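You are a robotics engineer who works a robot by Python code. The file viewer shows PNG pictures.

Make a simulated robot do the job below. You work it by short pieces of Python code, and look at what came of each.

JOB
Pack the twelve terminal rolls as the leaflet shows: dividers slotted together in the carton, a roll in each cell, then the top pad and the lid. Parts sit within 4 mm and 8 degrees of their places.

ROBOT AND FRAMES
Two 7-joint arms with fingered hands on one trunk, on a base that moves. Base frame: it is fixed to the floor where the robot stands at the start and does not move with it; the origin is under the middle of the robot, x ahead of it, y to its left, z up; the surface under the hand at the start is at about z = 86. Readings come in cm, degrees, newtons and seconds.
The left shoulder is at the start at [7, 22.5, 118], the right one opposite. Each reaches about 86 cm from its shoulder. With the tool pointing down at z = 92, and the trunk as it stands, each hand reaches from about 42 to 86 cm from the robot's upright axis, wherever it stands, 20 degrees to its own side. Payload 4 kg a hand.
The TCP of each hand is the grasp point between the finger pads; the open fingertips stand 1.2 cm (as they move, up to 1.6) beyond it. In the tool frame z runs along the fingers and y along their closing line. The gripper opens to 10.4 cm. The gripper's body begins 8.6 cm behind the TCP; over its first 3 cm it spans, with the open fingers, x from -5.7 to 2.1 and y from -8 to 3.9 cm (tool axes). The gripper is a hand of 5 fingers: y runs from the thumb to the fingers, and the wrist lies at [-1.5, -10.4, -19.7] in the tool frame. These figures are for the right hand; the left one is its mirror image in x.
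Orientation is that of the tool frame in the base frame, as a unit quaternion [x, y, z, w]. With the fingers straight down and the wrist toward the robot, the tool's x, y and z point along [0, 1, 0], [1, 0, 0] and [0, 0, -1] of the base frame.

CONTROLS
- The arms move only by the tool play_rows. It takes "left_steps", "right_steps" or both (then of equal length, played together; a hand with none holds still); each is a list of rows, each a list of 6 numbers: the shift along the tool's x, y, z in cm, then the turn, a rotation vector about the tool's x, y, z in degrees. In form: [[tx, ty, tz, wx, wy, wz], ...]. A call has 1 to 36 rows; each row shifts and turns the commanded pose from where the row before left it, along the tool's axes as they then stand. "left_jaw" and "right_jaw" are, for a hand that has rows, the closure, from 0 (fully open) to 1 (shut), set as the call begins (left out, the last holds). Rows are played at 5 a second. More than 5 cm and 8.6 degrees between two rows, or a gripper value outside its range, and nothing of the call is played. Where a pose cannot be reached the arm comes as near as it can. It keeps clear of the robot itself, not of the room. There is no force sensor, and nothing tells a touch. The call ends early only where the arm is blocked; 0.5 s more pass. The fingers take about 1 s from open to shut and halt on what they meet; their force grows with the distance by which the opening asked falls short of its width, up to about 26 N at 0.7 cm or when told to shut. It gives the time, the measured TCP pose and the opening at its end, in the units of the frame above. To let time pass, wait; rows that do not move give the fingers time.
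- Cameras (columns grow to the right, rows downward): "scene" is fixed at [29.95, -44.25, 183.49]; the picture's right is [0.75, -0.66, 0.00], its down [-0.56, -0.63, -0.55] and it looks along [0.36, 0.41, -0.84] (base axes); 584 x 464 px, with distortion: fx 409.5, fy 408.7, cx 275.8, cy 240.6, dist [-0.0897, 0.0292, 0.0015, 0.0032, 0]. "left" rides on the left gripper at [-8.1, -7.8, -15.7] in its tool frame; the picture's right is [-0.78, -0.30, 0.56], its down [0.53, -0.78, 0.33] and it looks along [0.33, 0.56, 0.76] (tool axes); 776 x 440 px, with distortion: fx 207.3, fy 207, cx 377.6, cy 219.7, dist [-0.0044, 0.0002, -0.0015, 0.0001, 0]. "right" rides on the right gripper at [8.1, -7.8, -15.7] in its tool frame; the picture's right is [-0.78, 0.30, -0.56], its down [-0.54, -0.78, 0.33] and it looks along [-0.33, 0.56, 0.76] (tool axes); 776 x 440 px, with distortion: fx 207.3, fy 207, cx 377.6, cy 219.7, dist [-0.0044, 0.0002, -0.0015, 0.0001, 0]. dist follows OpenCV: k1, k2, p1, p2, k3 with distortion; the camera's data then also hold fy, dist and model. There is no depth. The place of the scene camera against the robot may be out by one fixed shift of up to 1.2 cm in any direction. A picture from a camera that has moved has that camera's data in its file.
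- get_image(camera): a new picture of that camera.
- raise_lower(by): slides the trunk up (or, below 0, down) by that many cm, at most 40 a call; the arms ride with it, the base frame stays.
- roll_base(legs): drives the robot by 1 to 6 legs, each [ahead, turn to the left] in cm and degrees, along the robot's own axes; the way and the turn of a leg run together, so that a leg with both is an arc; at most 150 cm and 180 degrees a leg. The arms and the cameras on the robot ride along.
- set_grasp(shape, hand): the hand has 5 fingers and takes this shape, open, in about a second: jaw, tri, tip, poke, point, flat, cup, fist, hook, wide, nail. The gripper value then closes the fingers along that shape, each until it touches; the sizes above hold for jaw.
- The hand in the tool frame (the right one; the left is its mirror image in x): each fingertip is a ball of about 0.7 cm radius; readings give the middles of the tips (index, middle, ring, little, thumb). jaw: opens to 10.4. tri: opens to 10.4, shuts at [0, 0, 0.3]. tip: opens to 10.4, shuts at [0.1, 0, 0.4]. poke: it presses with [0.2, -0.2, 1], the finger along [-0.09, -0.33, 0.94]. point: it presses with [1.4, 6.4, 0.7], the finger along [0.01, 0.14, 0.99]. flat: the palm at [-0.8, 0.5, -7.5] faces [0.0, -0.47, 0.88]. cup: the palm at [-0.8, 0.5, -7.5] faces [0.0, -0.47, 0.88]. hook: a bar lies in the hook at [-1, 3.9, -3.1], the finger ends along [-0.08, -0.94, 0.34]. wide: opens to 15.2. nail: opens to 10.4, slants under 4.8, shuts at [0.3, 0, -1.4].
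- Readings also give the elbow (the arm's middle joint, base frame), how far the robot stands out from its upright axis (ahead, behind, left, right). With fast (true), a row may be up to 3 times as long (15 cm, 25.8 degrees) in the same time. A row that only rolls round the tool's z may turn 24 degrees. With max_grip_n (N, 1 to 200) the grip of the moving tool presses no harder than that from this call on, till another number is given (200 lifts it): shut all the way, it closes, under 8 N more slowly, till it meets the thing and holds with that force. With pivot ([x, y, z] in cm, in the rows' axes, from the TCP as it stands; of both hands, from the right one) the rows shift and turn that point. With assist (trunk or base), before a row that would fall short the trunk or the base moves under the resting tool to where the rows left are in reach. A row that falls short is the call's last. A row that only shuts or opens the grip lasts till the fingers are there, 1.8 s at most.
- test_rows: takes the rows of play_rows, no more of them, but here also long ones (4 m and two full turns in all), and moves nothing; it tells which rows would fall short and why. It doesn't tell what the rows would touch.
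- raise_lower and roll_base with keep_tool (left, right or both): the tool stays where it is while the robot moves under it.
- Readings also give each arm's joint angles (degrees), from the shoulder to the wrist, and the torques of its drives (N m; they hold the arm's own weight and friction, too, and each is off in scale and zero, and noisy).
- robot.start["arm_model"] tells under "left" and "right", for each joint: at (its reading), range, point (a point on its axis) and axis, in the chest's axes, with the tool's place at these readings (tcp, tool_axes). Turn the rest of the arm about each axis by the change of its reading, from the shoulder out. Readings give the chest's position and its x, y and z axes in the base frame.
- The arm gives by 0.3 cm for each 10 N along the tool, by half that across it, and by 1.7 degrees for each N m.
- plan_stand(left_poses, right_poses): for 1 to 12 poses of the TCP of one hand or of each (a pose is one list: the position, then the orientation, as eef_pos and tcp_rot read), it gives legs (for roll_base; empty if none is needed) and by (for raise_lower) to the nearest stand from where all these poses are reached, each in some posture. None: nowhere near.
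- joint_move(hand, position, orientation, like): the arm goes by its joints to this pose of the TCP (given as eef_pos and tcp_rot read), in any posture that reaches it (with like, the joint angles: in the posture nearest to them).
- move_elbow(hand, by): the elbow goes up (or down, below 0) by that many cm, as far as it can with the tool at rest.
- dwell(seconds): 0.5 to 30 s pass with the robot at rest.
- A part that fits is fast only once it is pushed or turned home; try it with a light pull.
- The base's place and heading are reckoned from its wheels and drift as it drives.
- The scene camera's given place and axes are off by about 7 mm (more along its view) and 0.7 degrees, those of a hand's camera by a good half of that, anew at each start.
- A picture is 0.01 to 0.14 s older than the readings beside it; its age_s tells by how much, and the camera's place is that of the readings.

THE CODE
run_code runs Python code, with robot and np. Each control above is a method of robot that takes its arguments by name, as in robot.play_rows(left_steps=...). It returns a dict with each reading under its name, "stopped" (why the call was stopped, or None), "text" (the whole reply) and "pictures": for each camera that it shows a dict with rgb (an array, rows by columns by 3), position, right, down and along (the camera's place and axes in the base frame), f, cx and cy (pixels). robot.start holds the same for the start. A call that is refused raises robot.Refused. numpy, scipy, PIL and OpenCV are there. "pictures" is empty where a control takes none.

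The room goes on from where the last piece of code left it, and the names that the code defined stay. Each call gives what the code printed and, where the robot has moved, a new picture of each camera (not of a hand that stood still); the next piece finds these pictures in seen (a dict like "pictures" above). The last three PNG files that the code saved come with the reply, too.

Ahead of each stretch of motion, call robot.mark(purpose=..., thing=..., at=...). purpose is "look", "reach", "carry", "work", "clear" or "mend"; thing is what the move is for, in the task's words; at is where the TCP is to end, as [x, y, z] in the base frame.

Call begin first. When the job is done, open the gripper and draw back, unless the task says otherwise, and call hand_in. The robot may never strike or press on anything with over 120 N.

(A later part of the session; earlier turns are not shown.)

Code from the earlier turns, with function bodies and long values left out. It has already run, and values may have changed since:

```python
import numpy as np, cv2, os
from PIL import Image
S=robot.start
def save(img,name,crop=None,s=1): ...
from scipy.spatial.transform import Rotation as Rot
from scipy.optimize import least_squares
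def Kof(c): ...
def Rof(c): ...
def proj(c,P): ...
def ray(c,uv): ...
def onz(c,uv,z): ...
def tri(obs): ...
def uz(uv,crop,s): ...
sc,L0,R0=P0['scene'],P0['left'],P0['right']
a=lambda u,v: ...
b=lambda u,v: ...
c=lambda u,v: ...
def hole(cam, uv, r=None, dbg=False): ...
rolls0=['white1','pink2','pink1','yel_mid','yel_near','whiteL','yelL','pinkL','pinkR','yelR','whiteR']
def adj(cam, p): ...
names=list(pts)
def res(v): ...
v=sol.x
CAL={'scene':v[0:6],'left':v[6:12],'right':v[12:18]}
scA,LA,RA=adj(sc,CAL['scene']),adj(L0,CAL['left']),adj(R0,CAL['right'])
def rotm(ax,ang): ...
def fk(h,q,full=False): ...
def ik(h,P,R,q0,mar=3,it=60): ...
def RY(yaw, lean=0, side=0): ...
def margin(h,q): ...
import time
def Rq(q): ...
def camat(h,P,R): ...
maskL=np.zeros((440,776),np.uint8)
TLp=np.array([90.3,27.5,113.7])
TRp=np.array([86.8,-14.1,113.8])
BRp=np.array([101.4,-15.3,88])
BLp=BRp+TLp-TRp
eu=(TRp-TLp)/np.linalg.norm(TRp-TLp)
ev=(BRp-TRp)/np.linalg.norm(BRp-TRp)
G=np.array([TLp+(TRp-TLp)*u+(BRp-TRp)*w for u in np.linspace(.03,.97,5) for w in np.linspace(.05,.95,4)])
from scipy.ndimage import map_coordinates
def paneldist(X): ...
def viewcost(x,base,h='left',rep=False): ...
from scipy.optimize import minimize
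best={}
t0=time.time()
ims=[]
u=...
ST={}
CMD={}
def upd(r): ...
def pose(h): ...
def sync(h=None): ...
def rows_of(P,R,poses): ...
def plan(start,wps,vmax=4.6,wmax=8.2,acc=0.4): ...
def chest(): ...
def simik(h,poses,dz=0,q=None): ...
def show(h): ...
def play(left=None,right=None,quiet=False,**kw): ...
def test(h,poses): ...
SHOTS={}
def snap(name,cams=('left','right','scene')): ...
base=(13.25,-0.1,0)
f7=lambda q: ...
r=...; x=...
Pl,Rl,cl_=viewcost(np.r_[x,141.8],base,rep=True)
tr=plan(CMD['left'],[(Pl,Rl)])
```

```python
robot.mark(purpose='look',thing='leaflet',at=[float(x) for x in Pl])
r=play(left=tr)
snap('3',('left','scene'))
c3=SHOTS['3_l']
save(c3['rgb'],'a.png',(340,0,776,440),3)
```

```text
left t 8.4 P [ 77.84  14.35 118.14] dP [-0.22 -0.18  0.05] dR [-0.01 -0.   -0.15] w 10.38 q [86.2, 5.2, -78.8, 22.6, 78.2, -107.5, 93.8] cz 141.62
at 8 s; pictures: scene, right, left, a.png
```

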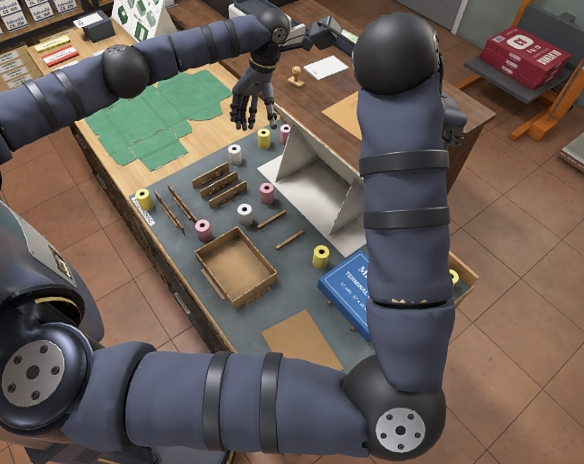

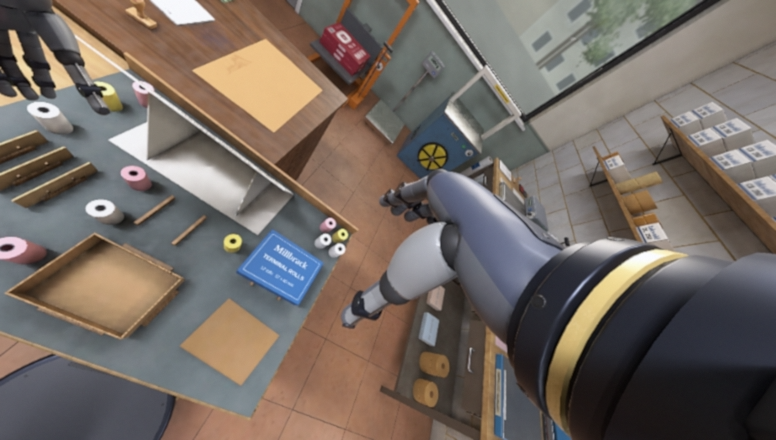

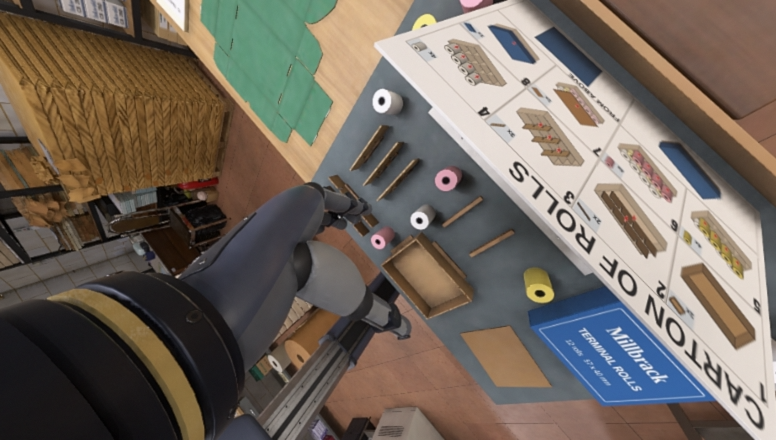

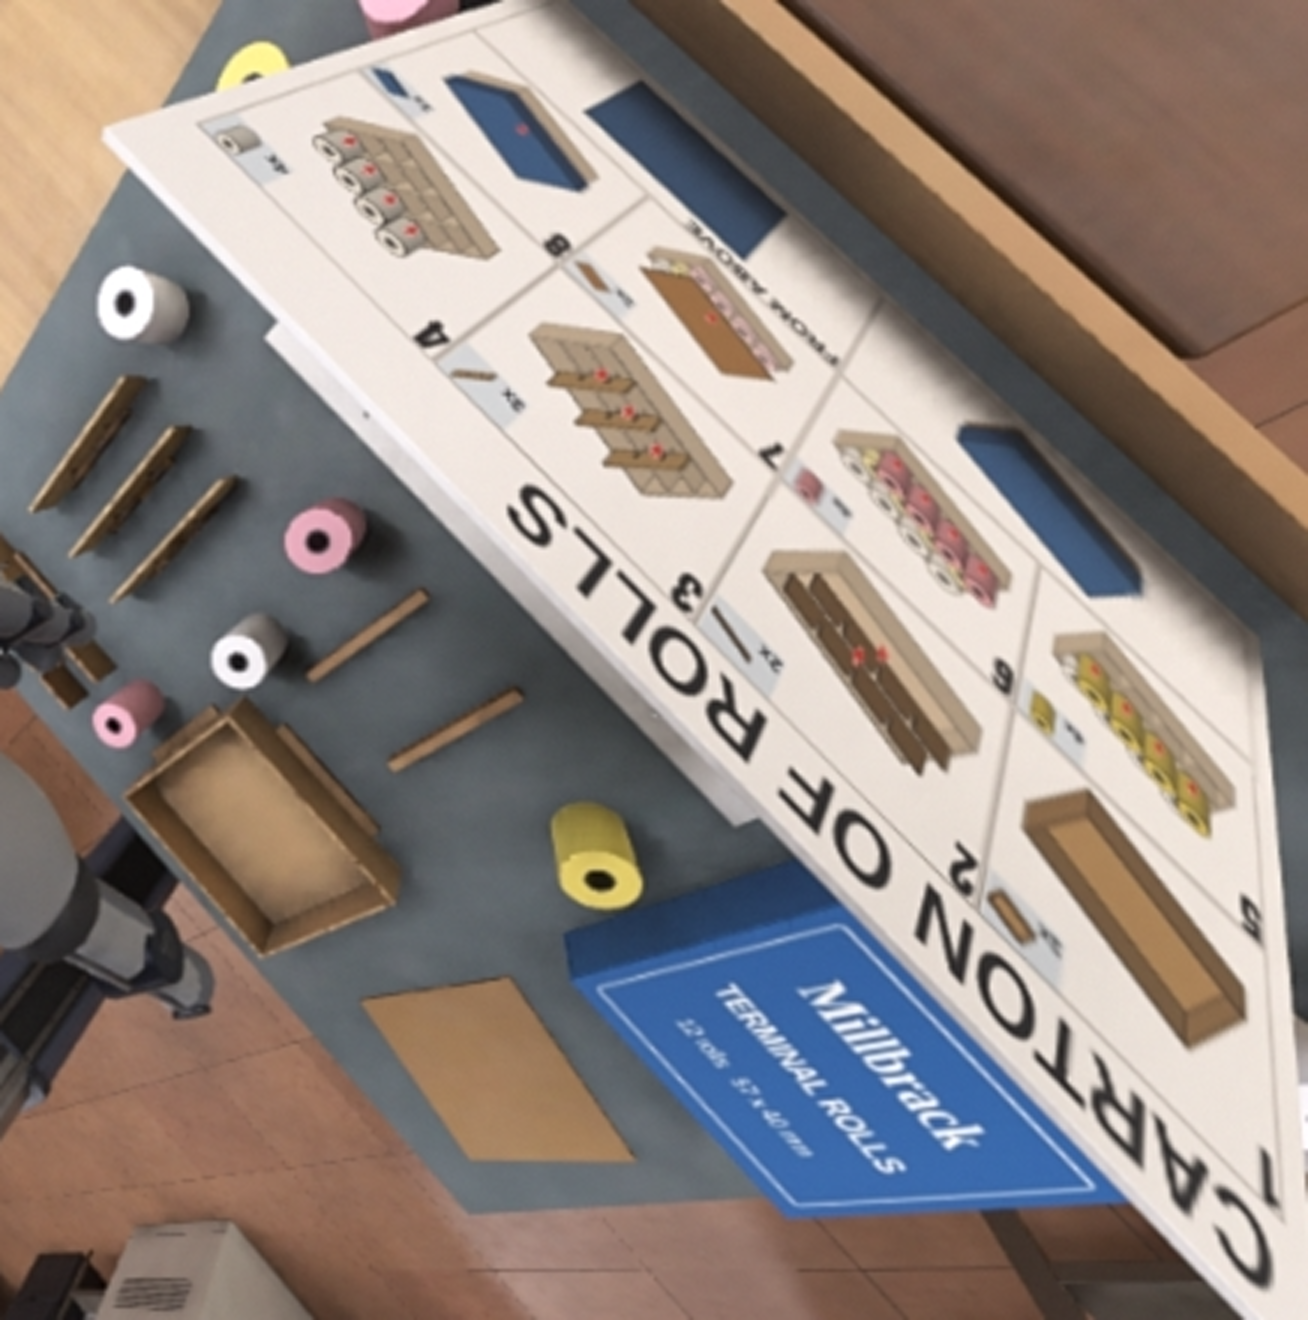

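```python
def avgimg(cn,n=6):
    ims=[robot.get_image(camera=cn)['pictures'][cn]['rgb'].astype(float) for _ in range(n)]
    return np.mean(ims,0)
av=avgimg('left',5)
def planeview(cam,img,O,U,V,w,h,ppc):
    xs,ys=np.meshgrid((np.arange(int(w*ppc))+.5)/ppc,(np.arange(int(h*ppc))+.5)/ppc)
    X=O+xs.reshape(-1,1)*U+ys.reshape(-1,1)*V
    uv=proj(cam,X).astype(np.float32); uv[(X-cam['position'])@cam['along']<=0]=-100
    return np.clip(cv2.remap(img.astype(np.float32),uv[:,0].reshape(xs.shape),uv[:,1].reshape(xs.shape),cv2.INTER_CUBIC),0,255).astype(np.uint8)
im=planeview(adj(c3,CAL['left']),av,TRp-eu*(-2)-ev*1,-eu,ev,45,33,38)
Image.fromarray(im).save('a.png')
```

```text
at 8 s; pictures: a.png
```

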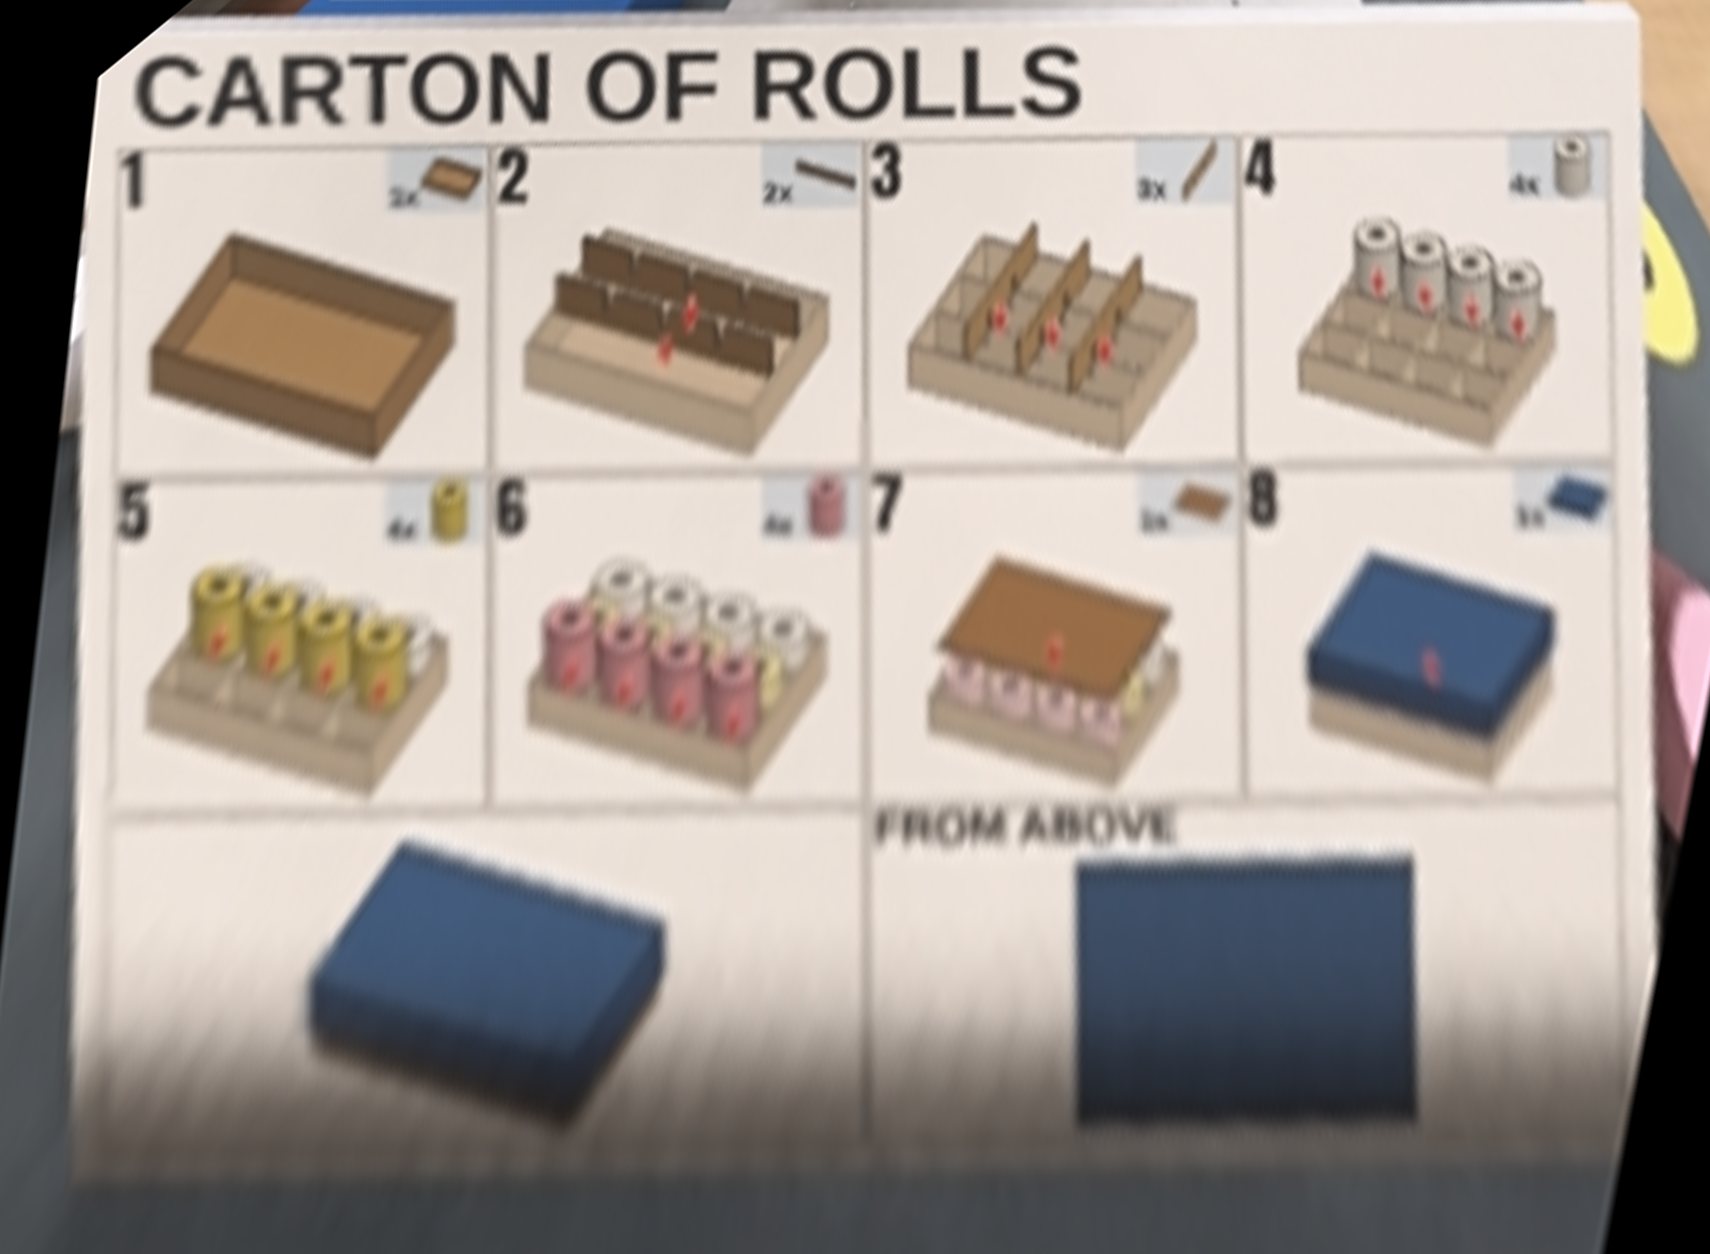

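```python
LM={k:x.copy() for k,x in zip(names,v[20:].reshape(-1,3))}
LM['whiteR2']=onz(scA,[(441.78,292.25)],93.18)[0]
ROLLS=rolls0+['whiteR2']
snap('3',('right',))
def hole2(cam,X,tol=5.0):
    """centre of the black core near the projection of X; checks the blob against the expected ellipse"""
    if (X-cam['position'])@cam['along']<3: return None
    uv=proj(cam,X)[0]; H,W=cam['rgb'].shape[:2]
    if not(4<uv[0]<W-5 and 4<uv[1]<H-5): return None
    ppc=20; hw=3.0
    pv=planeview(cam,cam['rgb'],X+[hw,hw,0],np.array([0,-1.,0]),np.array([-1.,0,0]),2*hw,2*hw,ppc).astype(np.float32)
    g=pv.max(2); n=int(1.6*ppc); yy,xx=np.mgrid[-n:n+1,-n:n+1]/ppc; rr=np.hypot(xx,yy)
    tpl=cv2.GaussianBlur((rr>0.62).astype(np.float32),(0,0),3)
    mres=cv2.matchTemplate(g,tpl,cv2.TM_CCOEFF_NORMED,mask=(rr<1.55).astype(np.float32)); mres=np.nan_to_num(mres,posinf=0,neginf=0)
    j=np.unravel_index(mres.argmax(),mres.shape); sc_=mres[j]
    if sc_<0.8 or min(j)==0 or j[0]==mres.shape[0]-1 or j[1]==mres.shape[1]-1: return None
    cy,cx=j[0]+n,j[1]+n
    w=g[cy-n:cy+n+1,cx-n:cx+n+1]; hi=np.median(w[(rr>1.1)&(rr<1.5)]); lo=w[rr<0.4].min()
    if hi<140 or hi-lo<60: return None
    wt=np.clip((hi-0.2*(hi-lo)-w)/(0.6*(hi-lo)),0,1)*(rr<1.15)
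    dx=(wt*xx).sum()/wt.sum(); dy=(wt*yy).sum()/wt.sum(); rad=np.sqrt(wt.sum()/np.pi)/ppc
    Xn=X+[hw-(cy+.5)/ppc-dy,hw-(cx+.5)/ppc-dx,0]
    return proj(cam,Xn)[0],sc_,rad,Xn
OBS={}
def cam_of(sn):
    c_=SHOTS[sn]; c2=adj(c_,CAL[c_['name']]+PERT.get(sn,0))
    if sn[0] in '01' and sn[1]=='_' and c_['name']!='scene':
        Rz=rotm([0,0,1],np.radians(DRIFT[2])); c2['position']=Rz@c2['position']+[DRIFT[0],DRIFT[1],0]
        for k in('right','down','along'): c2[k]=Rz@c2[k]
    return c2
PERT={};DRIFT=np.zeros(3)
def detect(sn,keys=None,verbose=True):
    cam=cam_of(sn); o=[]
    for k in keys or ROLLS:
        h=hole2(cam,LM[k])
        if h is not None and 0.45<h[2]<0.85:
            OBS[(sn,k)]=(h[0],0.2); o.append(f"{k}({h[1]:.2f},{h[2]:.2f},{(h[3]-LM[k])[:2]})")
    if verbose: print(sn,*o)
for sn in SHOTS: detect(sn)
```

```text
0_s white1(0.97,0.69,[-0.01 -0.  ]) pink2(0.97,0.67,[0.   0.02]) pink1(0.98,0.67,[ 0.01 -0.01]) yel_near(0.98,0.64,[0.02 0.01]) whiteL(0.98,0.64,[0.02 0.03]) yelL(0.97,0.67,[-0.02 -0.02]) pinkL(0.94,0.67,[-0.02 -0.01]) pinkR(0.98,0.68,[0.01 0.  ]) yelR(0.98,0.68,[ 0.01 -0.01]) whiteR(0.96,0.71,[0. 0.]) whiteR2(0.97,0.69,[0. 0.])
0_l white1(0.98,0.68,[-0.01  0.01]) pink2(0.98,0.65,[ 0.01 -0.01]) pink1(0.97,0.71,[0.   0.01]) yel_mid(0.97,0.70,[ 0.02 -0.  ]) yel_near(0.94,0.64,[-0.  0.]) whiteL(0.98,0.60,[-0.01 -0.01]) yelL(0.98,0.61,[0.04 0.02]) pinkL(0.97,0.62,[0.04 0.01])
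0_r white1(0.98,0.69,[ 0.02 -0.  ]) pink2(0.98,0.68,[ 0.01 -0.  ]) yel_mid(0.98,0.65,[-0.02 -0.01]) pinkR(0.97,0.61,[-0.02 -0.01]) yelR(0.96,0.62,[-0.01  0.03]) whiteR(0.97,0.62,[-0.01  0.01])
1_l white1(0.99,0.64,[ 0.16 -0.16]) pink2(0.97,0.64,[ 0.2  -0.17]) pink1(0.97,0.69,[ 0.16 -0.15]) yel_mid(0.98,0.66,[ 0.17 -0.23]) yel_near(0.99,0.62,[ 0.17 -0.06]) whiteL(0.98,0.58,[ 0.2 -0.1]) yelL(0.97,0.61,[ 0.26 -0.15]) pinkL(0.97,0.61,[ 0.27 -0.21]) pinkR(0.98,0.64,[ 0.34 -0.48]) yelR(0.98,0.64,[ 0.32 -0.51]) whiteR(0.98,0.65,[ 0.28 -0.46]) whiteR2(0.97,0.68,[ 0.27 -0.49])
1_r white1(0.98,0.66,[0.11 0.04]) pink2(0.98,0.62,[0.15 0.04]) pink1(0.99,0.65,[0.11 0.07]) yel_mid(0.98,0.61,[ 0.1  -0.02]) whiteL(0.98,0.63,[0.18 0.13]) yelL(0.98,0.62,[0.19 0.13]) pinkL(0.97,0.63,[0.18 0.08]) pinkR(0.96,0.63,[ 0.14 -0.06]) yelR(0.96,0.62,[ 0.1  -0.05]) whiteR(0.97,0.59,[ 0.15 -0.06]) whiteR2(0.96,0.61,[ 0.06 -0.06])
2_l white1(0.97,0.69,[-0.02 -0.17]) pink2(0.98,0.67,[-0.01 -0.22]) pink1(0.98,0.67,[ 0.   -0.12]) yel_mid(0.97,0.70,[-0.15 -0.2 ]) yel_near(0.99,0.64,[ 0.08 -0.01]) whiteL(0.99,0.59,[ 0.05 -0.16]) yelL(0.98,0.59,[ 0.12 -0.19]) pinkL(0.98,0.60,[ 0.07 -0.24]) pinkR(0.98,0.67,[-0.09 -0.49]) yelR(0.98,0.67,[-0.12 -0.48]) whiteR(0.98,0.68,[-0.12 -0.45]) whiteR2(0.98,0.67,[-0.16 -0.48])
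2_r white1(0.99,0.66,[-0.01 -0.24]) pink2(0.98,0.66,[ 0.01 -0.24]) yel_mid(0.98,0.65,[-0.01 -0.26]) whiteL(0.99,0.65,[ 0.04 -0.13]) yelL(0.98,0.64,[ 0.1  -0.14]) pinkR(0.96,0.62,[ 0.08 -0.37]) yelR(0.96,0.63,[ 0.07 -0.37]) whiteR(0.98,0.59,[ 0.03 -0.37]) whiteR2(0.97,0.60,[ 0.05 -0.38])
2_s white1(0.96,0.70,[-0.02  0.01]) pink2(0.97,0.67,[-0.    0.02]) pink1(0.98,0.66,[0.02 0.01]) yel_mid(0.97,0.70,[-0.04  0.07]) yel_near(0.98,0.65,[0.02 0.02]) whiteL(0.98,0.64,[0.02 0.04]) yelL(0.97,0.67,[-0.02 -0.  ]) pinkL(0.94,0.67,[-0.02 -0.  ])
3_l white1(0.98,0.68,[-0.2  -0.09]) pink2(0.98,0.69,[-0.26 -0.14]) pink1(0.98,0.64,[-0.13 -0.07]) yel_mid(0.97,0.70,[-0.2   0.09]) whiteL(0.99,0.67,[-0.3  -0.08])
3_s white1(0.97,0.70,[-0.02  0.01]) pink2(0.97,0.67,[0.   0.01]) pink1(0.99,0.65,[0.02 0.01]) yel_mid(0.97,0.69,[-0.04  0.07]) yel_near(0.98,0.64,[0.02 0.03]) whiteL(0.98,0.64,[0.02 0.04]) yelL(0.97,0.67,[-0.02 -0.  ]) pinkL(0.94,0.67,[-0.02 -0.  ])
3_r white1(0.99,0.66,[ 0.   -0.17]) pink2(0.98,0.65,[ 0.02 -0.18]) yel_mid(0.98,0.65,[-0.04 -0.17]) whiteL(0.99,0.65,[ 0.06 -0.06]) pinkL(0.92,0.49,[-0.27 -0.07]) pinkR(0.97,0.60,[-0.02 -0.24]) yelR(0.96,0.62,[-0.02 -0.23]) whiteR(0.97,0.62,[-0.02 -0.26]) whiteR2(0.98,0.59,[-0.03 -0.25])
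at 8 s; pictures: none, as the robot has not moved
```

```python
OBS.pop(('3_r','pinkL'),None)
ZR=93.18; LMZ={}   # landmark -> height group
def BA(verbose=True,sp=0.09,sa=0.12):
    global DRIFT,ZR,BAC
    shots=sorted({s for s,k in OBS}); hs=[s for s in shots if SHOTS[s]['name']!='scene']; lms=sorted({k for s,k in OBS})
    li={k:i for i,k in enumerate(lms)}
    by={s:[(li[k],*OBS[(s2,k)]) for (s2,k) in OBS if s2==s] for s in shots}
    by={s:(np.array([o[0] for o in b_]),np.array([o[1] for o in b_]),np.array([o[2] for o in b_])[:,None]) for s,b_ in by.items()}
    zi=np.array([li[k] for k in lms if k in ROLLS],int)
    n0=22; n1=n0+6*len(hs)
    def setv(v):
        global DRIFT,ZR
        CAL['scene'],CAL['left'],CAL['right']=v[0:6].copy(),v[6:12].copy(),v[12:18].copy(); DRIFT=v[18:21].copy(); ZR=v[21]
        for i,s in enumerate(hs): PERT[s]=v[n0+6*i:n0+6*i+6].copy()
        return v[n1:].reshape(-1,3)
    from scipy.sparse import lil_matrix
    def res(v):
        X=setv(v)
        r=[v[0:3]/1.0,v[3:6]/0.6,v[6:9]/0.25,v[9:12]/0.3,v[12:15]/0.25,v[15:18]/0.3,v[18:21]/0.4,(v[n0:n1].reshape(-1,6)/[sp,sp,sp,sa,sa,sa]).ravel(),(X[zi,2]-ZR)/0.015]
        for s in shots:
            idx,uv,sg=by[s]; r.append(((proj(cam_of(s),X[idx])-uv)/sg).ravel())
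        return np.concatenate(r)
    v0=np.r_[CAL['scene'],CAL['left'],CAL['right'],DRIFT,ZR,np.concatenate([PERT.get(s,np.zeros(6)) for s in hs]),np.array([LM[k] for k in lms]).ravel()]
    m=len(res(v0)); Sp=lil_matrix((m,len(v0)),dtype=int); row=0
    for j in list(range(21))+list(range(n0,n1)): Sp[row,j]=1; row+=1
    for i in zi: Sp[row,21]=1; Sp[row,n1+3*i+2]=1; row+=1
    for s in shots:
        cn=SHOTS[s]['name']; o={'scene':0,'left':6,'right':12}[cn]
        for i in by[s][0]:
            for _ in range(2):
                Sp[row,o:o+6]=1; Sp[row,18:21]=1; Sp[row,n1+3*i:n1+3*i+3]=1
                if s in hs: Sp[row,n0+6*hs.index(s):n0+6*hs.index(s)+6]=1
                row+=1
    from scipy.optimize._numdiff import approx_derivative,group_columns
    grp=group_columns(Sp)
    jac=lambda v: approx_derivative(res,v,sparsity=(Sp,grp),abs_step=1e-5,method='2-point').toarray()
    sol=least_squares(res,v0,jac=jac,loss='soft_l1',f_scale=2,max_nfev=25); X=setv(sol.x)
    for k,x in zip(lms,X): LM[k]=x.copy()
    sd=np.sqrt(np.diag(np.linalg.pinv(sol.jac.T@sol.jac)))
    if verbose:
        print('cost',round(sol.cost,1),'n',m-len(v0)); 
        for n_,o in [('scene',0),('left',6),('right',12)]: print(n_,CAL[n_],'+-',sd[o:o+6])
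        print('drift',DRIFT,'ZR',round(ZR,2),'+-',sd[21].round(2))
        for s in shots[-verbose:] if verbose>1 else shots:
            idx,uv,sg=by[s]; e=proj(cam_of(s),X[idx])-uv
            print(s,len(idx),'rms',np.sqrt((e**2).mean()).round(2),'max',abs(e).max().round(2),PERT.get(s,''))
    return {k:sd[n1+3*i:n1+3*i+3] for k,i in li.items()}
t0=time.time(); sd=BA(); print(time.time()-t0)
for k in ROLLS: print(k,LM[k],sd[k])
```

```text
cost 12.6 n 171
scene [ 0.5   0.04 -0.35  0.23 -0.05  0.04] +- [0.33 0.24 0.26 0.09 0.15 0.15]
left [ 0.06 -0.12 -0.06 -0.44  0.46  0.15] +- [0.18 0.12 0.15 0.14 0.11 0.15]
right [-0.    0.27 -0.15 -0.1   0.55 -0.37] +- [0.17 0.18 0.18 0.15 0.12 0.15]
drift [-0.21 -0.07 -0.07] ZR 93.0 +- 0.22
0_l 8 rms 0.04 max 0.08 [-0.02 -0.01 -0.01  0.02  0.04  0.03]
0_r 6 rms 0.04 max 0.07 [ 0.02  0.   -0.02  0.    0.08  0.  ]
0_s 11 rms 0.04 max 0.08 
1_l 12 rms 0.04 max 0.07 [-0.01  0.02  0.01 -0.05 -0.01  0.  ]
1_r 11 rms 0.05 max 0.12 [ 0.02  0.02  0.01  0.04  0.03 -0.05]
2_l 12 rms 0.05 max 0.11 [ 0.05 -0.01  0.02 -0.07  0.01 -0.1 ]
2_r 9 rms 0.04 max 0.08 [-0.05  0.    0.03 -0.04 -0.04  0.02]
2_s 8 rms 0.03 max 0.06 
3_l 5 rms 0.08 max 0.11 [-0.   -0.02 -0.03  0.04  0.02  0.09]
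3_r 8 rms 0.03 max 0.06 [ 0.01  0.   -0.04 -0.03  0.01 -0.03]
3_s 8 rms 0.03 max 0.06 
1.4024708271026611
white1 [70.13 13.88 93.  ] [0.11 0.14 0.22]
pink2 [79.95 15.72 93.  ] [0.11 0.14 0.23]
pink1 [57.98 17.32 93.  ] [0.12 0.15 0.23]
yel_mid [ 76.34 -10.38  92.99] [0.13 0.17 0.22]
yel_near [51.38 38.37 93.  ] [0.14 0.17 0.23]
whiteL [82.87 34.8  93.  ] [0.14 0.15 0.23]
yelL [94.62 34.36 93.  ] [0.16 0.16 0.23]
pinkL [101.43  30.93  93.  ] [0.16 0.17 0.23]
pinkR [ 96.97 -31.46  93.  ] [0.19 0.22 0.23]
yelR [ 95.78 -37.4   93.  ] [0.21 0.24 0.23]
whiteR [ 90.6  -32.63  93.  ] [0.19 0.22 0.23]
whiteR2 [ 90.22 -38.73  93.  ] [0.2  0.23 0.22]
at 8 s; pictures: none, as the robot has not moved
```

```python
for k in OBS: OBS[k]=(OBS[k][0],0.07)
sd=BA(verbose=1); print(ZR)
from PIL import ImageDraw
def topv(sn,x0,x1,y0,y1,z,ppc=30,grid=1,segs=None,gamma=1.0,img=None):
    cam=cam_of(sn)
    im=planeview(cam,cam['rgb'] if img is None else img,np.array([x1,y1,z],float),np.array([0,-1.,0]),np.array([-1.,0,0]),y1-y0,x1-x0,ppc)
    if gamma!=1: im=(255*(im/255.)**gamma).astype(np.uint8)
    I=Image.fromarray(im); d=ImageDraw.Draw(I)
    for x in np.arange(np.ceil(x0),x1,grid):
        for y in np.arange(np.ceil(y0),y1,grid):
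            u,w=(y1-y)*ppc,(x1-x)*ppc; d.point([(u,w),(u-1,w),(u,w-1),(u-1,w-1)],fill=(0,255,255))
    for x in np.arange(np.ceil(x0/2)*2,x1,2): d.text((1,(x1-x)*ppc-5),f'{x:.0f}',fill=(255,255,0))
    for y in np.arange(np.ceil(y0/2)*2,y1,2): d.text(((y1-y)*ppc-5,1),f'{y:.0f}',fill=(255,255,0))
    for A,B in segs or []:
        q=[]
        for X in (A,B):
            X=np.array(X,float); dd=X-cam['position']; X=cam['position']+dd*(z-cam['position'][2])/dd[2]; q.append(((y1-X[1])*ppc-.5,(x1-X[0])*ppc-.5))
        d.line(q,fill=(255,0,0))
    d.text((20,15),sn,fill=(255,255,255))
    return np.array(I)
def mosaic(ims,nc,name):
    h=max(i.shape[0] for i in ims); w=max(i.shape[1] for i in ims); nr=(len(ims)+nc-1)//nc
    M=np.zeros((nr*h,nc*w,3),np.uint8)
    for i,im in enumerate(ims): M[(i//nc)*h:(i//nc)*h+im.shape[0],(i%nc)*w:(i%nc)*w+im.shape[1]]=im
    Image.fromarray(M).save(name)
mosaic([topv(s,48,68,-10,16,91.3,30) for s in ['0_l','0_r','3_l','2_l']],2,'a.png')
mosaic([topv(s,51,83,17,42,90.8,24) for s in ['0_l','1_r','3_l','2_l','1_l','2_s']],3,'b.png')
```

```text
cost 37.4 n 171
scene [ 0.53  0.04 -0.39  0.21 -0.05  0.06] +- [0.25 0.19 0.24 0.04 0.1  0.13]
left [ 0.04 -0.16 -0.03 -0.46  0.51  0.16] +- [0.17 0.09 0.14 0.11 0.08 0.13]
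right [-0.02  0.3  -0.16 -0.1   0.6  -0.37] +- [0.15 0.16 0.18 0.11 0.1  0.13]
drift [-0.23 -0.07 -0.08] ZR 92.97 +- 0.21
0_l 8 rms 0.02 max 0.06 [-0.02 -0.02 -0.02  0.02  0.03  0.04]
0_r 6 rms 0.03 max 0.05 [ 0.01  0.   -0.01  0.    0.09  0.01]
0_s 11 rms 0.03 max 0.07 
1_l 12 rms 0.04 max 0.08 [-0.03  0.03  0.02 -0.04 -0.01 -0.02]
1_r 11 rms 0.05 max 0.11 [ 0.02  0.04  0.02  0.06  0.02 -0.04]
2_l 12 rms 0.05 max 0.11 [ 0.06 -0.01  0.02 -0.06  0.01 -0.12]
2_r 9 rms 0.04 max 0.1 [-0.05  0.01  0.04 -0.04 -0.05  0.02]
2_s 8 rms 0.03 max 0.06 
3_l 5 rms 0.06 max 0.1 [-0.   -0.02 -0.03  0.02  0.04  0.13]
3_r 8 rms 0.02 max 0.04 [ 0.02 -0.02 -0.07 -0.05  0.01 -0.04]
3_s 8 rms 0.03 max 0.06 
92.97156690204373
at 8 s; pictures: a.png, b.png
```

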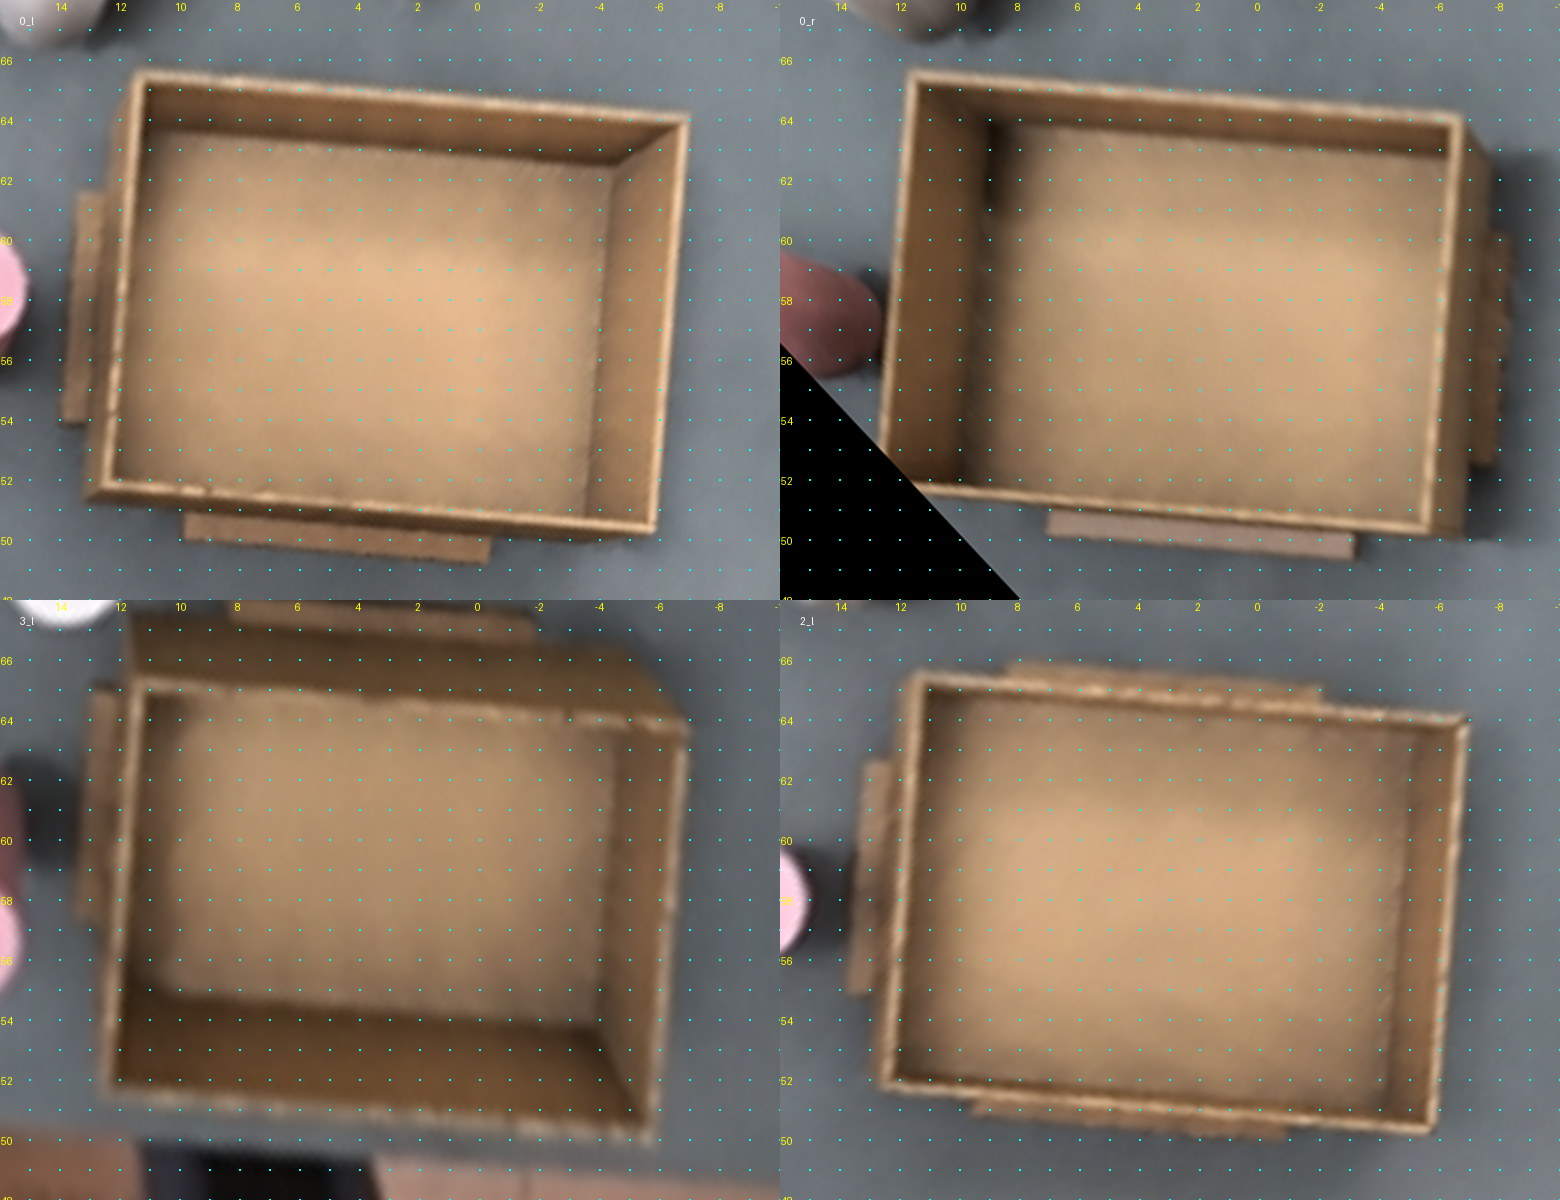

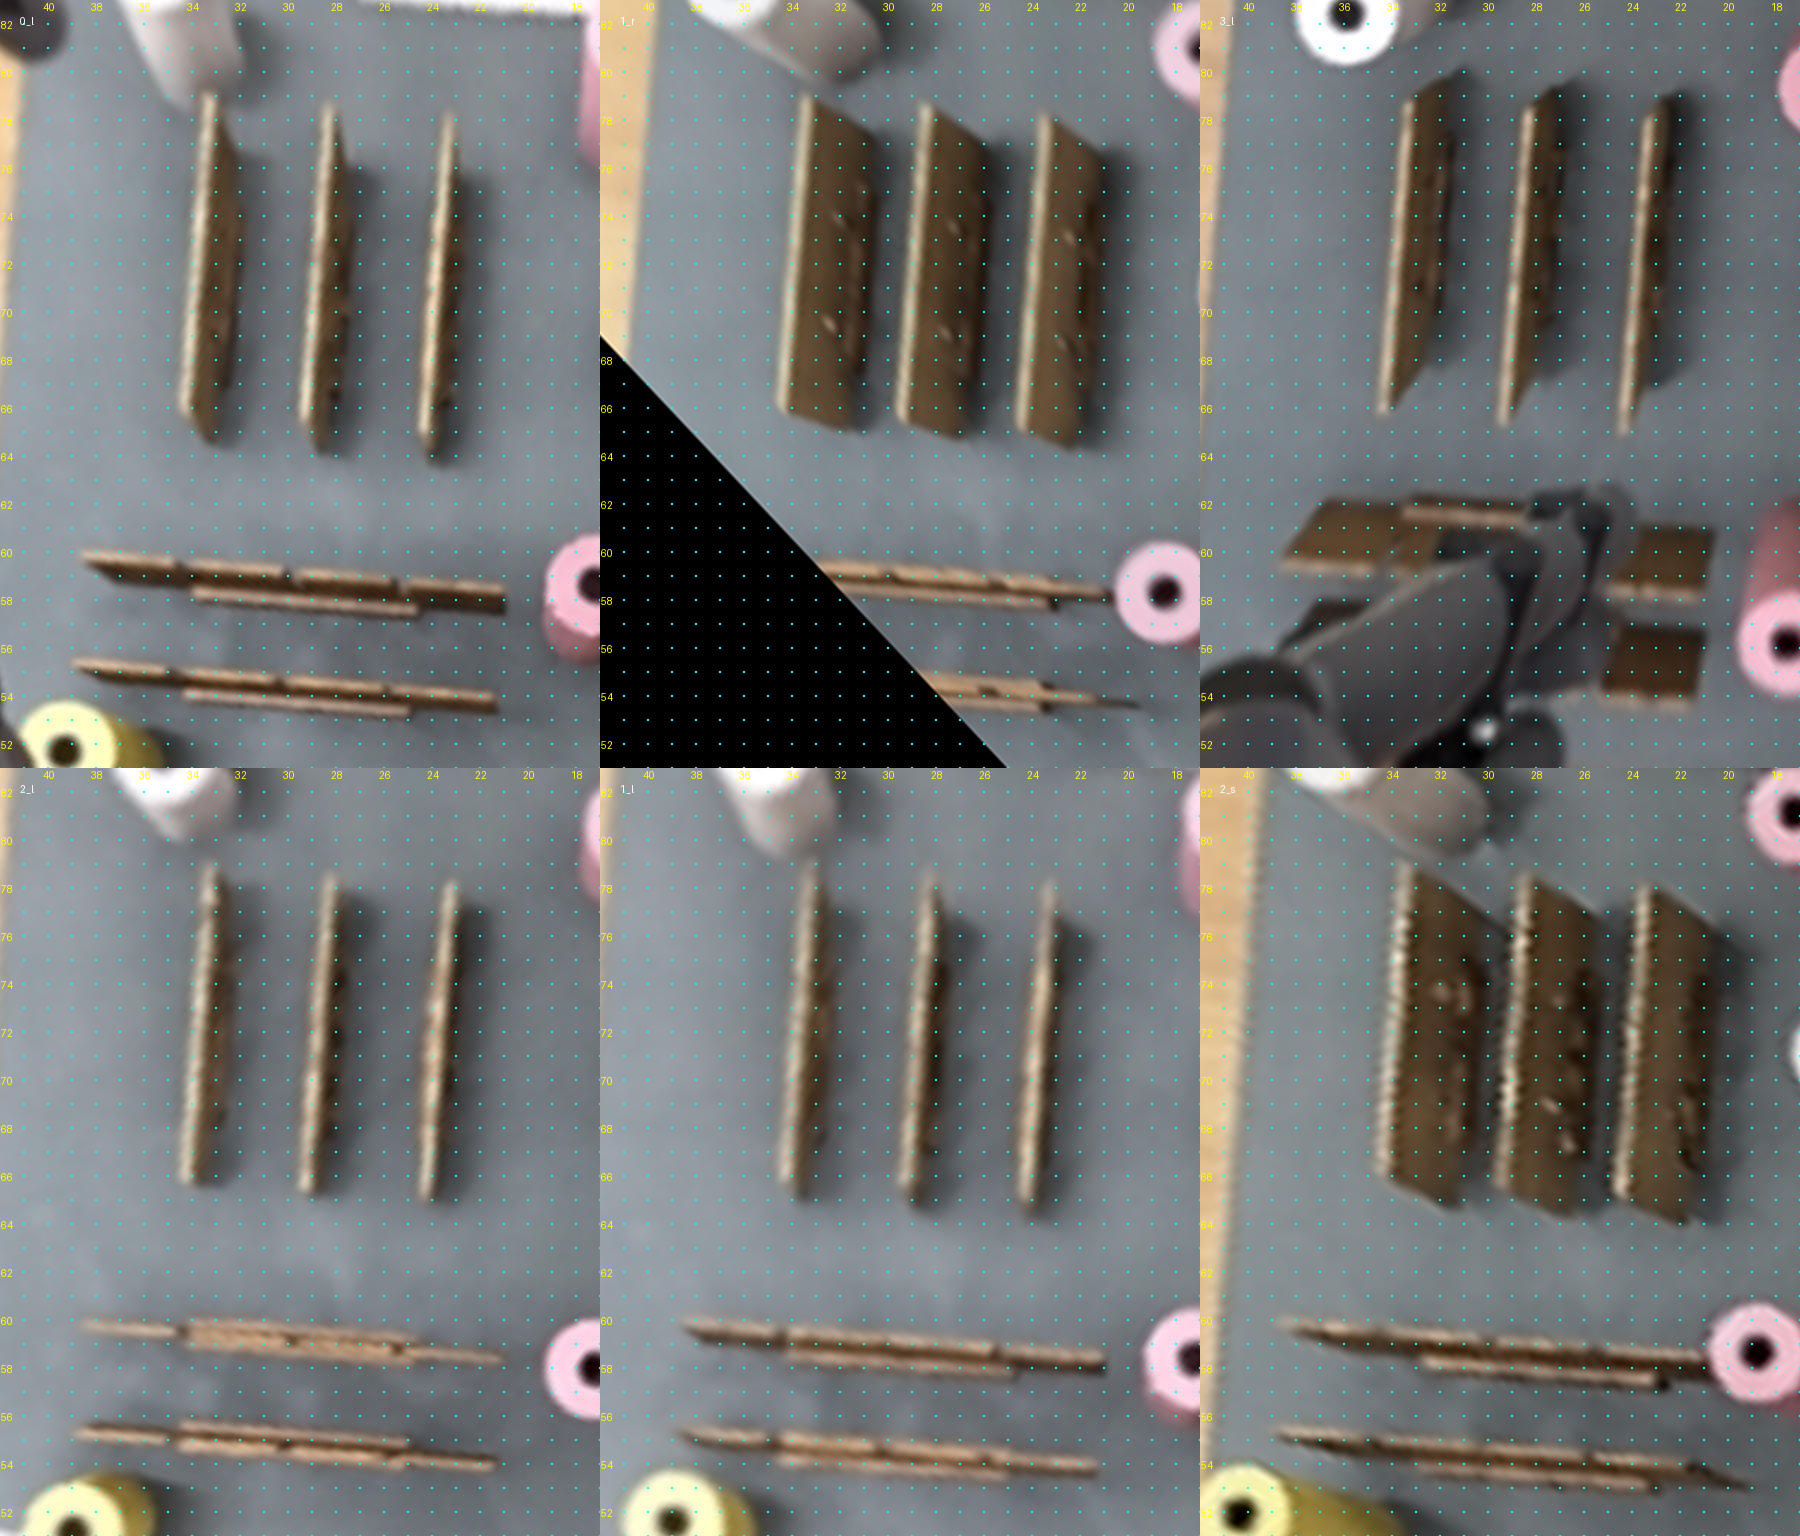

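```python
from scipy.special import erf
Phi=lambda x:0.5*(1+erf(x/np.sqrt(2)))
def gray(cam,ch=None):
    im=cam['rgb'].astype(float); return im@np.array([.45,.45,.1]) if ch is None else im@np.array(ch)
def profile(cam,A,B,hw=4,g=None):
    g=gray(cam) if g is None else g
    a_,b_=proj(cam,[A,B]); t=(b_-a_); L=np.linalg.norm(t); t/=L; n=np.array([-t[1],t[0]])
    c0=proj(cam,np.linspace(A,B,max(5,int(L*2)))); s=np.arange(-hw,hw+.01,.25)
    q=c0[:,None,:]+s[None,:,None]*n
    H,W=g.shape
    if q[...,0].min()<0 or q[...,0].max()>W-1 or q[...,1].min()<0 or q[...,1].max()>H-1: return None
    return s,map_coordinates(g,[q[...,1],q[...,0]],order=1).mean(0),n
def ridge(cam,A,B,th=0.3,hw=3.5,sig=0.75,rng_=1.8):
    """bright strip of width th (cm, horizontal) along AB: returns (mid point, measured uv, normal, contrast)"""
    A=np.array(A,float);B=np.array(B,float); M=(A+B)/2
    if (M-cam['position'])@cam['along']<3: return None
    d=np.cross(B-A,[0,0,1]); d/=np.linalg.norm(d)
    pr=profile(cam,A,B,1)
    if pr is None: return None
    w=abs((proj(cam,M+d*th/2)-proj(cam,M-d*th/2))[0]@pr[2])
    pr=profile(cam,A,B,rng_+w/2+2.2)
    if pr is None: return None
    s,I,n=pr; best=None
    for s0 in np.arange(-rng_,rng_+.01,.05):
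        wt=np.exp(-((s-s0)/(w/2+1.9))**4)
        F=np.stack([1-Phi((s-s0+w/2)/sig),Phi((s-s0+w/2)/sig)-Phi((s-s0-w/2)/sig),Phi((s-s0-w/2)/sig)],1)
        co=np.linalg.lstsq(F*wt[:,None],I*wt,rcond=None)[0]; e=np.sqrt((((F@co-I)*wt)**2).sum()/(wt**2).sum()); con=co[1]-max(co[0],co[2])
        if con>8 and (best is None or e/con<best[0]): best=(e/con,s0,con)
    if best is None or abs(best[1])>rng_-.06 or best[0]>0.2: return None
    return M,proj(cam,M)[0]+n*best[1],n,best[2]
def edge(cam,A,B,pol=0,rng_=2.5,g=None,mn=4):
    A=np.array(A,float);B=np.array(B,float); M=(A+B)/2
    if (M-cam['position'])@cam['along']<3: return None
    pr=profile(cam,A,B,rng_+1,g)
    if pr is None: return None
    s,I,n=pr; from scipy.ndimage import gaussian_filter1d as gf
    dI=gf(I,2,order=1,mode='nearest')*4; e=abs(dI) if pol==0 else dI*pol
    j=e[4:-4].argmax()+4
    if e[j]<mn or e[j]<e[j-1] or e[j]<e[j+1]: return None
    s0=s[j]+.25*.5*(e[j-1]-e[j+1])/(e[j-1]-2*e[j]+e[j+1])
    return M,proj(cam,M)[0]+n*s0,n,e[j]
def fitsegs(model,p0,shots,free=None,nsub=3,meas=ridge,its=3,prior=None,verbose=True,**kw):
    """model(p) -> list of (A,B[,shots allowed]); fits the free parameters"""
    p=np.array(p0,float); free=list(range(len(p))) if free is None else free; cams={s:cam_of(s) for s in shots}
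    for it in range(its):
        ms=[]
        for i,sg in enumerate(model(p)):
            A,B=np.array(sg[0]),np.array(sg[1])
            for s in shots:
                if len(sg)>2 and s not in sg[2]: continue
                for k in range(nsub):
                    m=meas(cams[s],A+(B-A)*k/nsub,A+(B-A)*(k+1)/nsub,**kw)
                    if m is not None: ms.append((s,i,(k+.5)/nsub,m[1],m[2]))
        def res(x):
            pp=p.copy(); pp[free]=x; sg=model(pp)
            r=[(proj(cams[s],np.array(sg[i][0])*(1-f)+np.array(sg[i][1])*f)[0]-uv)@n/0.2 for s,i,f,uv,n in ms]
            return np.r_[r,(x-np.array(p0)[free])/(np.array(prior)[free] if prior is not None else 30)]
        sol=least_squares(res,p[free],loss='cauchy',f_scale=1.5); p[free]=sol.x
    r=res(sol.x)[:len(ms)]*.2; sd=np.sqrt(np.diag(np.linalg.pinv(sol.jac.T@sol.jac)))
    if verbose:
        print('p',p,'sd',sd,'n',len(ms),'med|r|',np.median(abs(r)).round(2))
        if verbose>1:
            for s in shots: print(' ',s,[(m[1],float(round(e,2))) for m,e in zip(ms,r) if m[0]==s])
    return p
def uv2(yaw): a_=np.radians(yaw); return np.array([np.cos(a_),np.sin(a_),0]),np.array([-np.sin(a_),np.cos(a_),0])
def cartm(p):
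    c_=np.array([p[0],p[1],p[2]]); u,w=uv2(p[3]); W,L=p[4]/2,p[5]/2
    return [(c_+u*W-w*(L-1),c_+u*W+w*(L-1)),(c_-u*W-w*(L-1),c_-u*W+w*(L-1)),(c_+w*L-u*(W-1),c_+w*L+u*(W-1)),(c_-w*L-u*(W-1),c_-w*L+u*(W-1))]
CART=fitsegs(cartm,[57.8,2.8,91.45,-4.6,13.7,18.1],['0_l','0_r','1_l','1_r','2_l','2_r','3_l','2_s'],verbose=2)
def shortm(p):
    c_=np.array(p[:3]); u,w=uv2(p[3]); return [(c_-u*6,c_+u*6)]
def longm(p):
    c_=np.array(p[:3]); u,w=uv2(p[3]); return [(c_+w*(k*4.45-1.8),c_+w*(k*4.45+1.8)) for k in (-1.5,-.5,.5,1.5)]
SH=[fitsegs(shortm,[x,y,90.8,-4.6],['0_l','0_r','1_l','1_r','2_l','2_r','3_l','2_s']) for x,y in [(71.65,23.85),(72.05,28.85),(72.45,33.85)]]
LG=[fitsegs(longm,[x,y,90.8,-4.6],['0_l','1_l','3_l','2_s'],nsub=1,verbose=2) for x,y in [(59.15,29.8),(54.65,30.15)]]
```

```text
p [57.88  2.91 91.54 -4.61 13.61 18.14] sd [0.01 0.01 0.01 0.07 0.01 0.01] n 94 med|r| 0.05
  0_l [(0, 0.05), (0, 0.0), (0, 0.0), (1, 0.05), (1, 0.05), (1, 0.05), (2, 0.0), (2, 0.05), (2, -0.0), (3, 0.16), (3, 0.11), (3, 0.11)]
  0_r [(0, 0.05), (0, 0.0), (0, 0.0), (1, 0.1), (1, -0.05), (2, 0.15), (2, 0.05), (3, 0.11), (3, 0.11), (3, 0.06)]
  1_l [(0, -0.05), (0, 0.0), (0, 0.0), (1, 0.0), (1, -0.1), (1, -0.15), (2, 0.0), (2, -0.05), (2, -0.0), (3, -0.09), (3, -0.04), (3, -0.05)]
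  1_r [(0, -0.05), (0, -0.15), (0, 0.05), (1, -0.15), (1, -0.3), (1, -0.05), (2, 0.0), (2, 0.05), (2, -0.05), (3, -0.24), (3, -0.19), (3, -0.15)]
  2_l [(0, -0.05), (0, -0.1), (0, -0.1), (1, -0.05), (1, -0.05), (1, -0.05), (2, -0.05), (2, -0.05), (2, -0.0), (3, -0.09), (3, -0.04), (3, -0.05)]
  2_r [(0, 0.06), (0, 0.15), (0, 0.2), (1, 0.4), (1, 0.45), (1, 0.35), (2, -0.05), (2, 0.0), (2, -0.1), (3, -0.24), (3, -0.24), (3, -0.2)]
  3_l [(0, -0.1), (0, -0.05), (0, 0.0), (1, 0.0), (1, 0.0), (1, 0.0), (2, -0.05), (2, -0.0), (2, 0.05), (3, 0.06), (3, 0.0), (3, 0.05)]
  2_s [(0, 0.0), (0, 0.0), (0, -0.05), (1, -0.1), (1, -0.1), (1, -0.1), (2, -0.05), (2, 0.0), (2, -0.0), (3, 0.11), (3, 0.11), (3, 0.1)]
p [73.26 23.64 91.06 -4.9 ] sd [25.14  2.22  0.04  0.33] n 16 med|r| 0.04
p [73.11 28.63 91.06 -4.7 ] sd [29.19  2.39  0.03  0.21] n 22 med|r| 0.03
p [68.58 33.95 91.1  -4.86] sd [15.39  1.23  0.06  0.22] n 20 med|r| 0.04
p [59.25 31.85 91.13 -4.84] sd [ 2.5  29.98  0.05  0.24] n 16 med|r| 0.15
  0_l [(0, 0.14), (1, 0.22), (2, 0.25), (3, 0.12)]
  1_l [(0, -0.28), (1, -0.25), (2, -0.03), (3, -0.46)]
  3_l [(0, 0.1), (1, -1.18), (2, -0.01), (3, 0.06)]
  2_s [(0, -0.16), (1, 0.01), (2, -0.02), (3, -0.25)]
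p [55.87 45.2  90.44 -4.74] sd [ 2.27 33.74  0.09  0.5 ] n 10 med|r| 0.14
  0_l [(0, 0.16), (1, 0.22), (2, 0.16)]
  1_l [(0, -0.29), (1, -0.05), (2, -0.13)]
  3_l [(2, 0.02)]
  2_s [(0, -0.09), (1, -0.03), (2, -0.22)]
at 8 s; pictures: none, as the robot has not moved
```

```python
import matplotlib
matplotlib.use('Agg')
import matplotlib.pyplot as plt
pr=[30,30,30,30]
SH=[fitsegs(shortm,[x,y,91.08,-4.7],['0_l','0_r','1_l','1_r','2_l','2_r','3_l','2_s'],free=[1]) for x,y in [(71.65,23.8),(72.05,28.75),(72.45,33.7)]]
LG=[fitsegs(longm,[x,y,91.08,-4.7],['0_l','1_l','3_l','2_s'],nsub=1,free=[0]) for x,y in [(59.15,29.8),(54.65,30.15)]]
def along(sn,c_,d,s):
    cam=cam_of(sn); uv=proj(cam,c_+np.outer(s,d)); return map_coordinates(gray(cam),[uv[:,1],uv[:,0]],order=3)
fig,ax=plt.subplots(5,1,figsize=(16,14))
s=np.arange(-10.5,10.5,.02)
for i,p in enumerate(LG):
    for sn in ['0_l','1_l','2_l','2_s']: ax[i].plot(s,along(sn,p[:3],uv2(p[3])[1],s),label=sn)
for i,p in enumerate(SH):
    for sn in ['0_l','1_r','2_l','3_l','2_r']: ax[i+2].plot(s,along(sn,p[:3],uv2(p[3])[0],s),label=sn)
for a_ in ax: a_.set_xticks(np.arange(-10,10.1,.5)); a_.grid(); a_.legend(loc='lower center',ncol=5); a_.tick_params(labelsize=8)
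plt.tight_layout(); plt.savefig('a.png'); plt.close()
def sidev(sn,c_,d,L,z0,z1,ppc=50,gamma=.7):
    cam=cam_of(sn); im=planeview(cam,cam['rgb'],np.array([c_[0],c_[1],z1])-d*L/2,d,np.array([0,0,-1.]),L,z1-z0,ppc)
    I=Image.fromarray((255*(im/255.)**gamma).astype(np.uint8)); dr=ImageDraw.Draw(I)
    for x in range(-int(L/2),int(L/2)+1):
        dr.text(((x+L/2)*ppc-3,0),str(x),fill=(255,255,0))
        for z in np.arange(np.ceil(z0),z1): u,w=(x+L/2)*ppc,(z1-z)*ppc; dr.point([(u,w),(u-1,w),(u,w-1),(u-1,w-1)],fill=(0,255,255))
    for z in np.arange(np.ceil(z0),z1): dr.text((0,(z1-z)*ppc-5),f'{z:.0f}',fill=(255,255,0))
    dr.text((25,12),sn,fill=(255,255,255)); return np.array(I)
u,w=uv2(-4.7)
mosaic([sidev('0_r',SH[0][:3]-w*.15,u,20,86,92.5,60),sidev('2_r',SH[0][:3]-w*.15,u,20,86,92.5,60),sidev('3_l',LG[0][:3]+u*.15,w,20,86,92.5,60)],1,'b.png')
```

```text
Traceback (most recent call last):
  File "code17", line 2, in <module>
    import matplotlib
ModuleNotFoundError: No module named 'matplotlib'
at 8 s; pictures: none, as the robot has not moved
```

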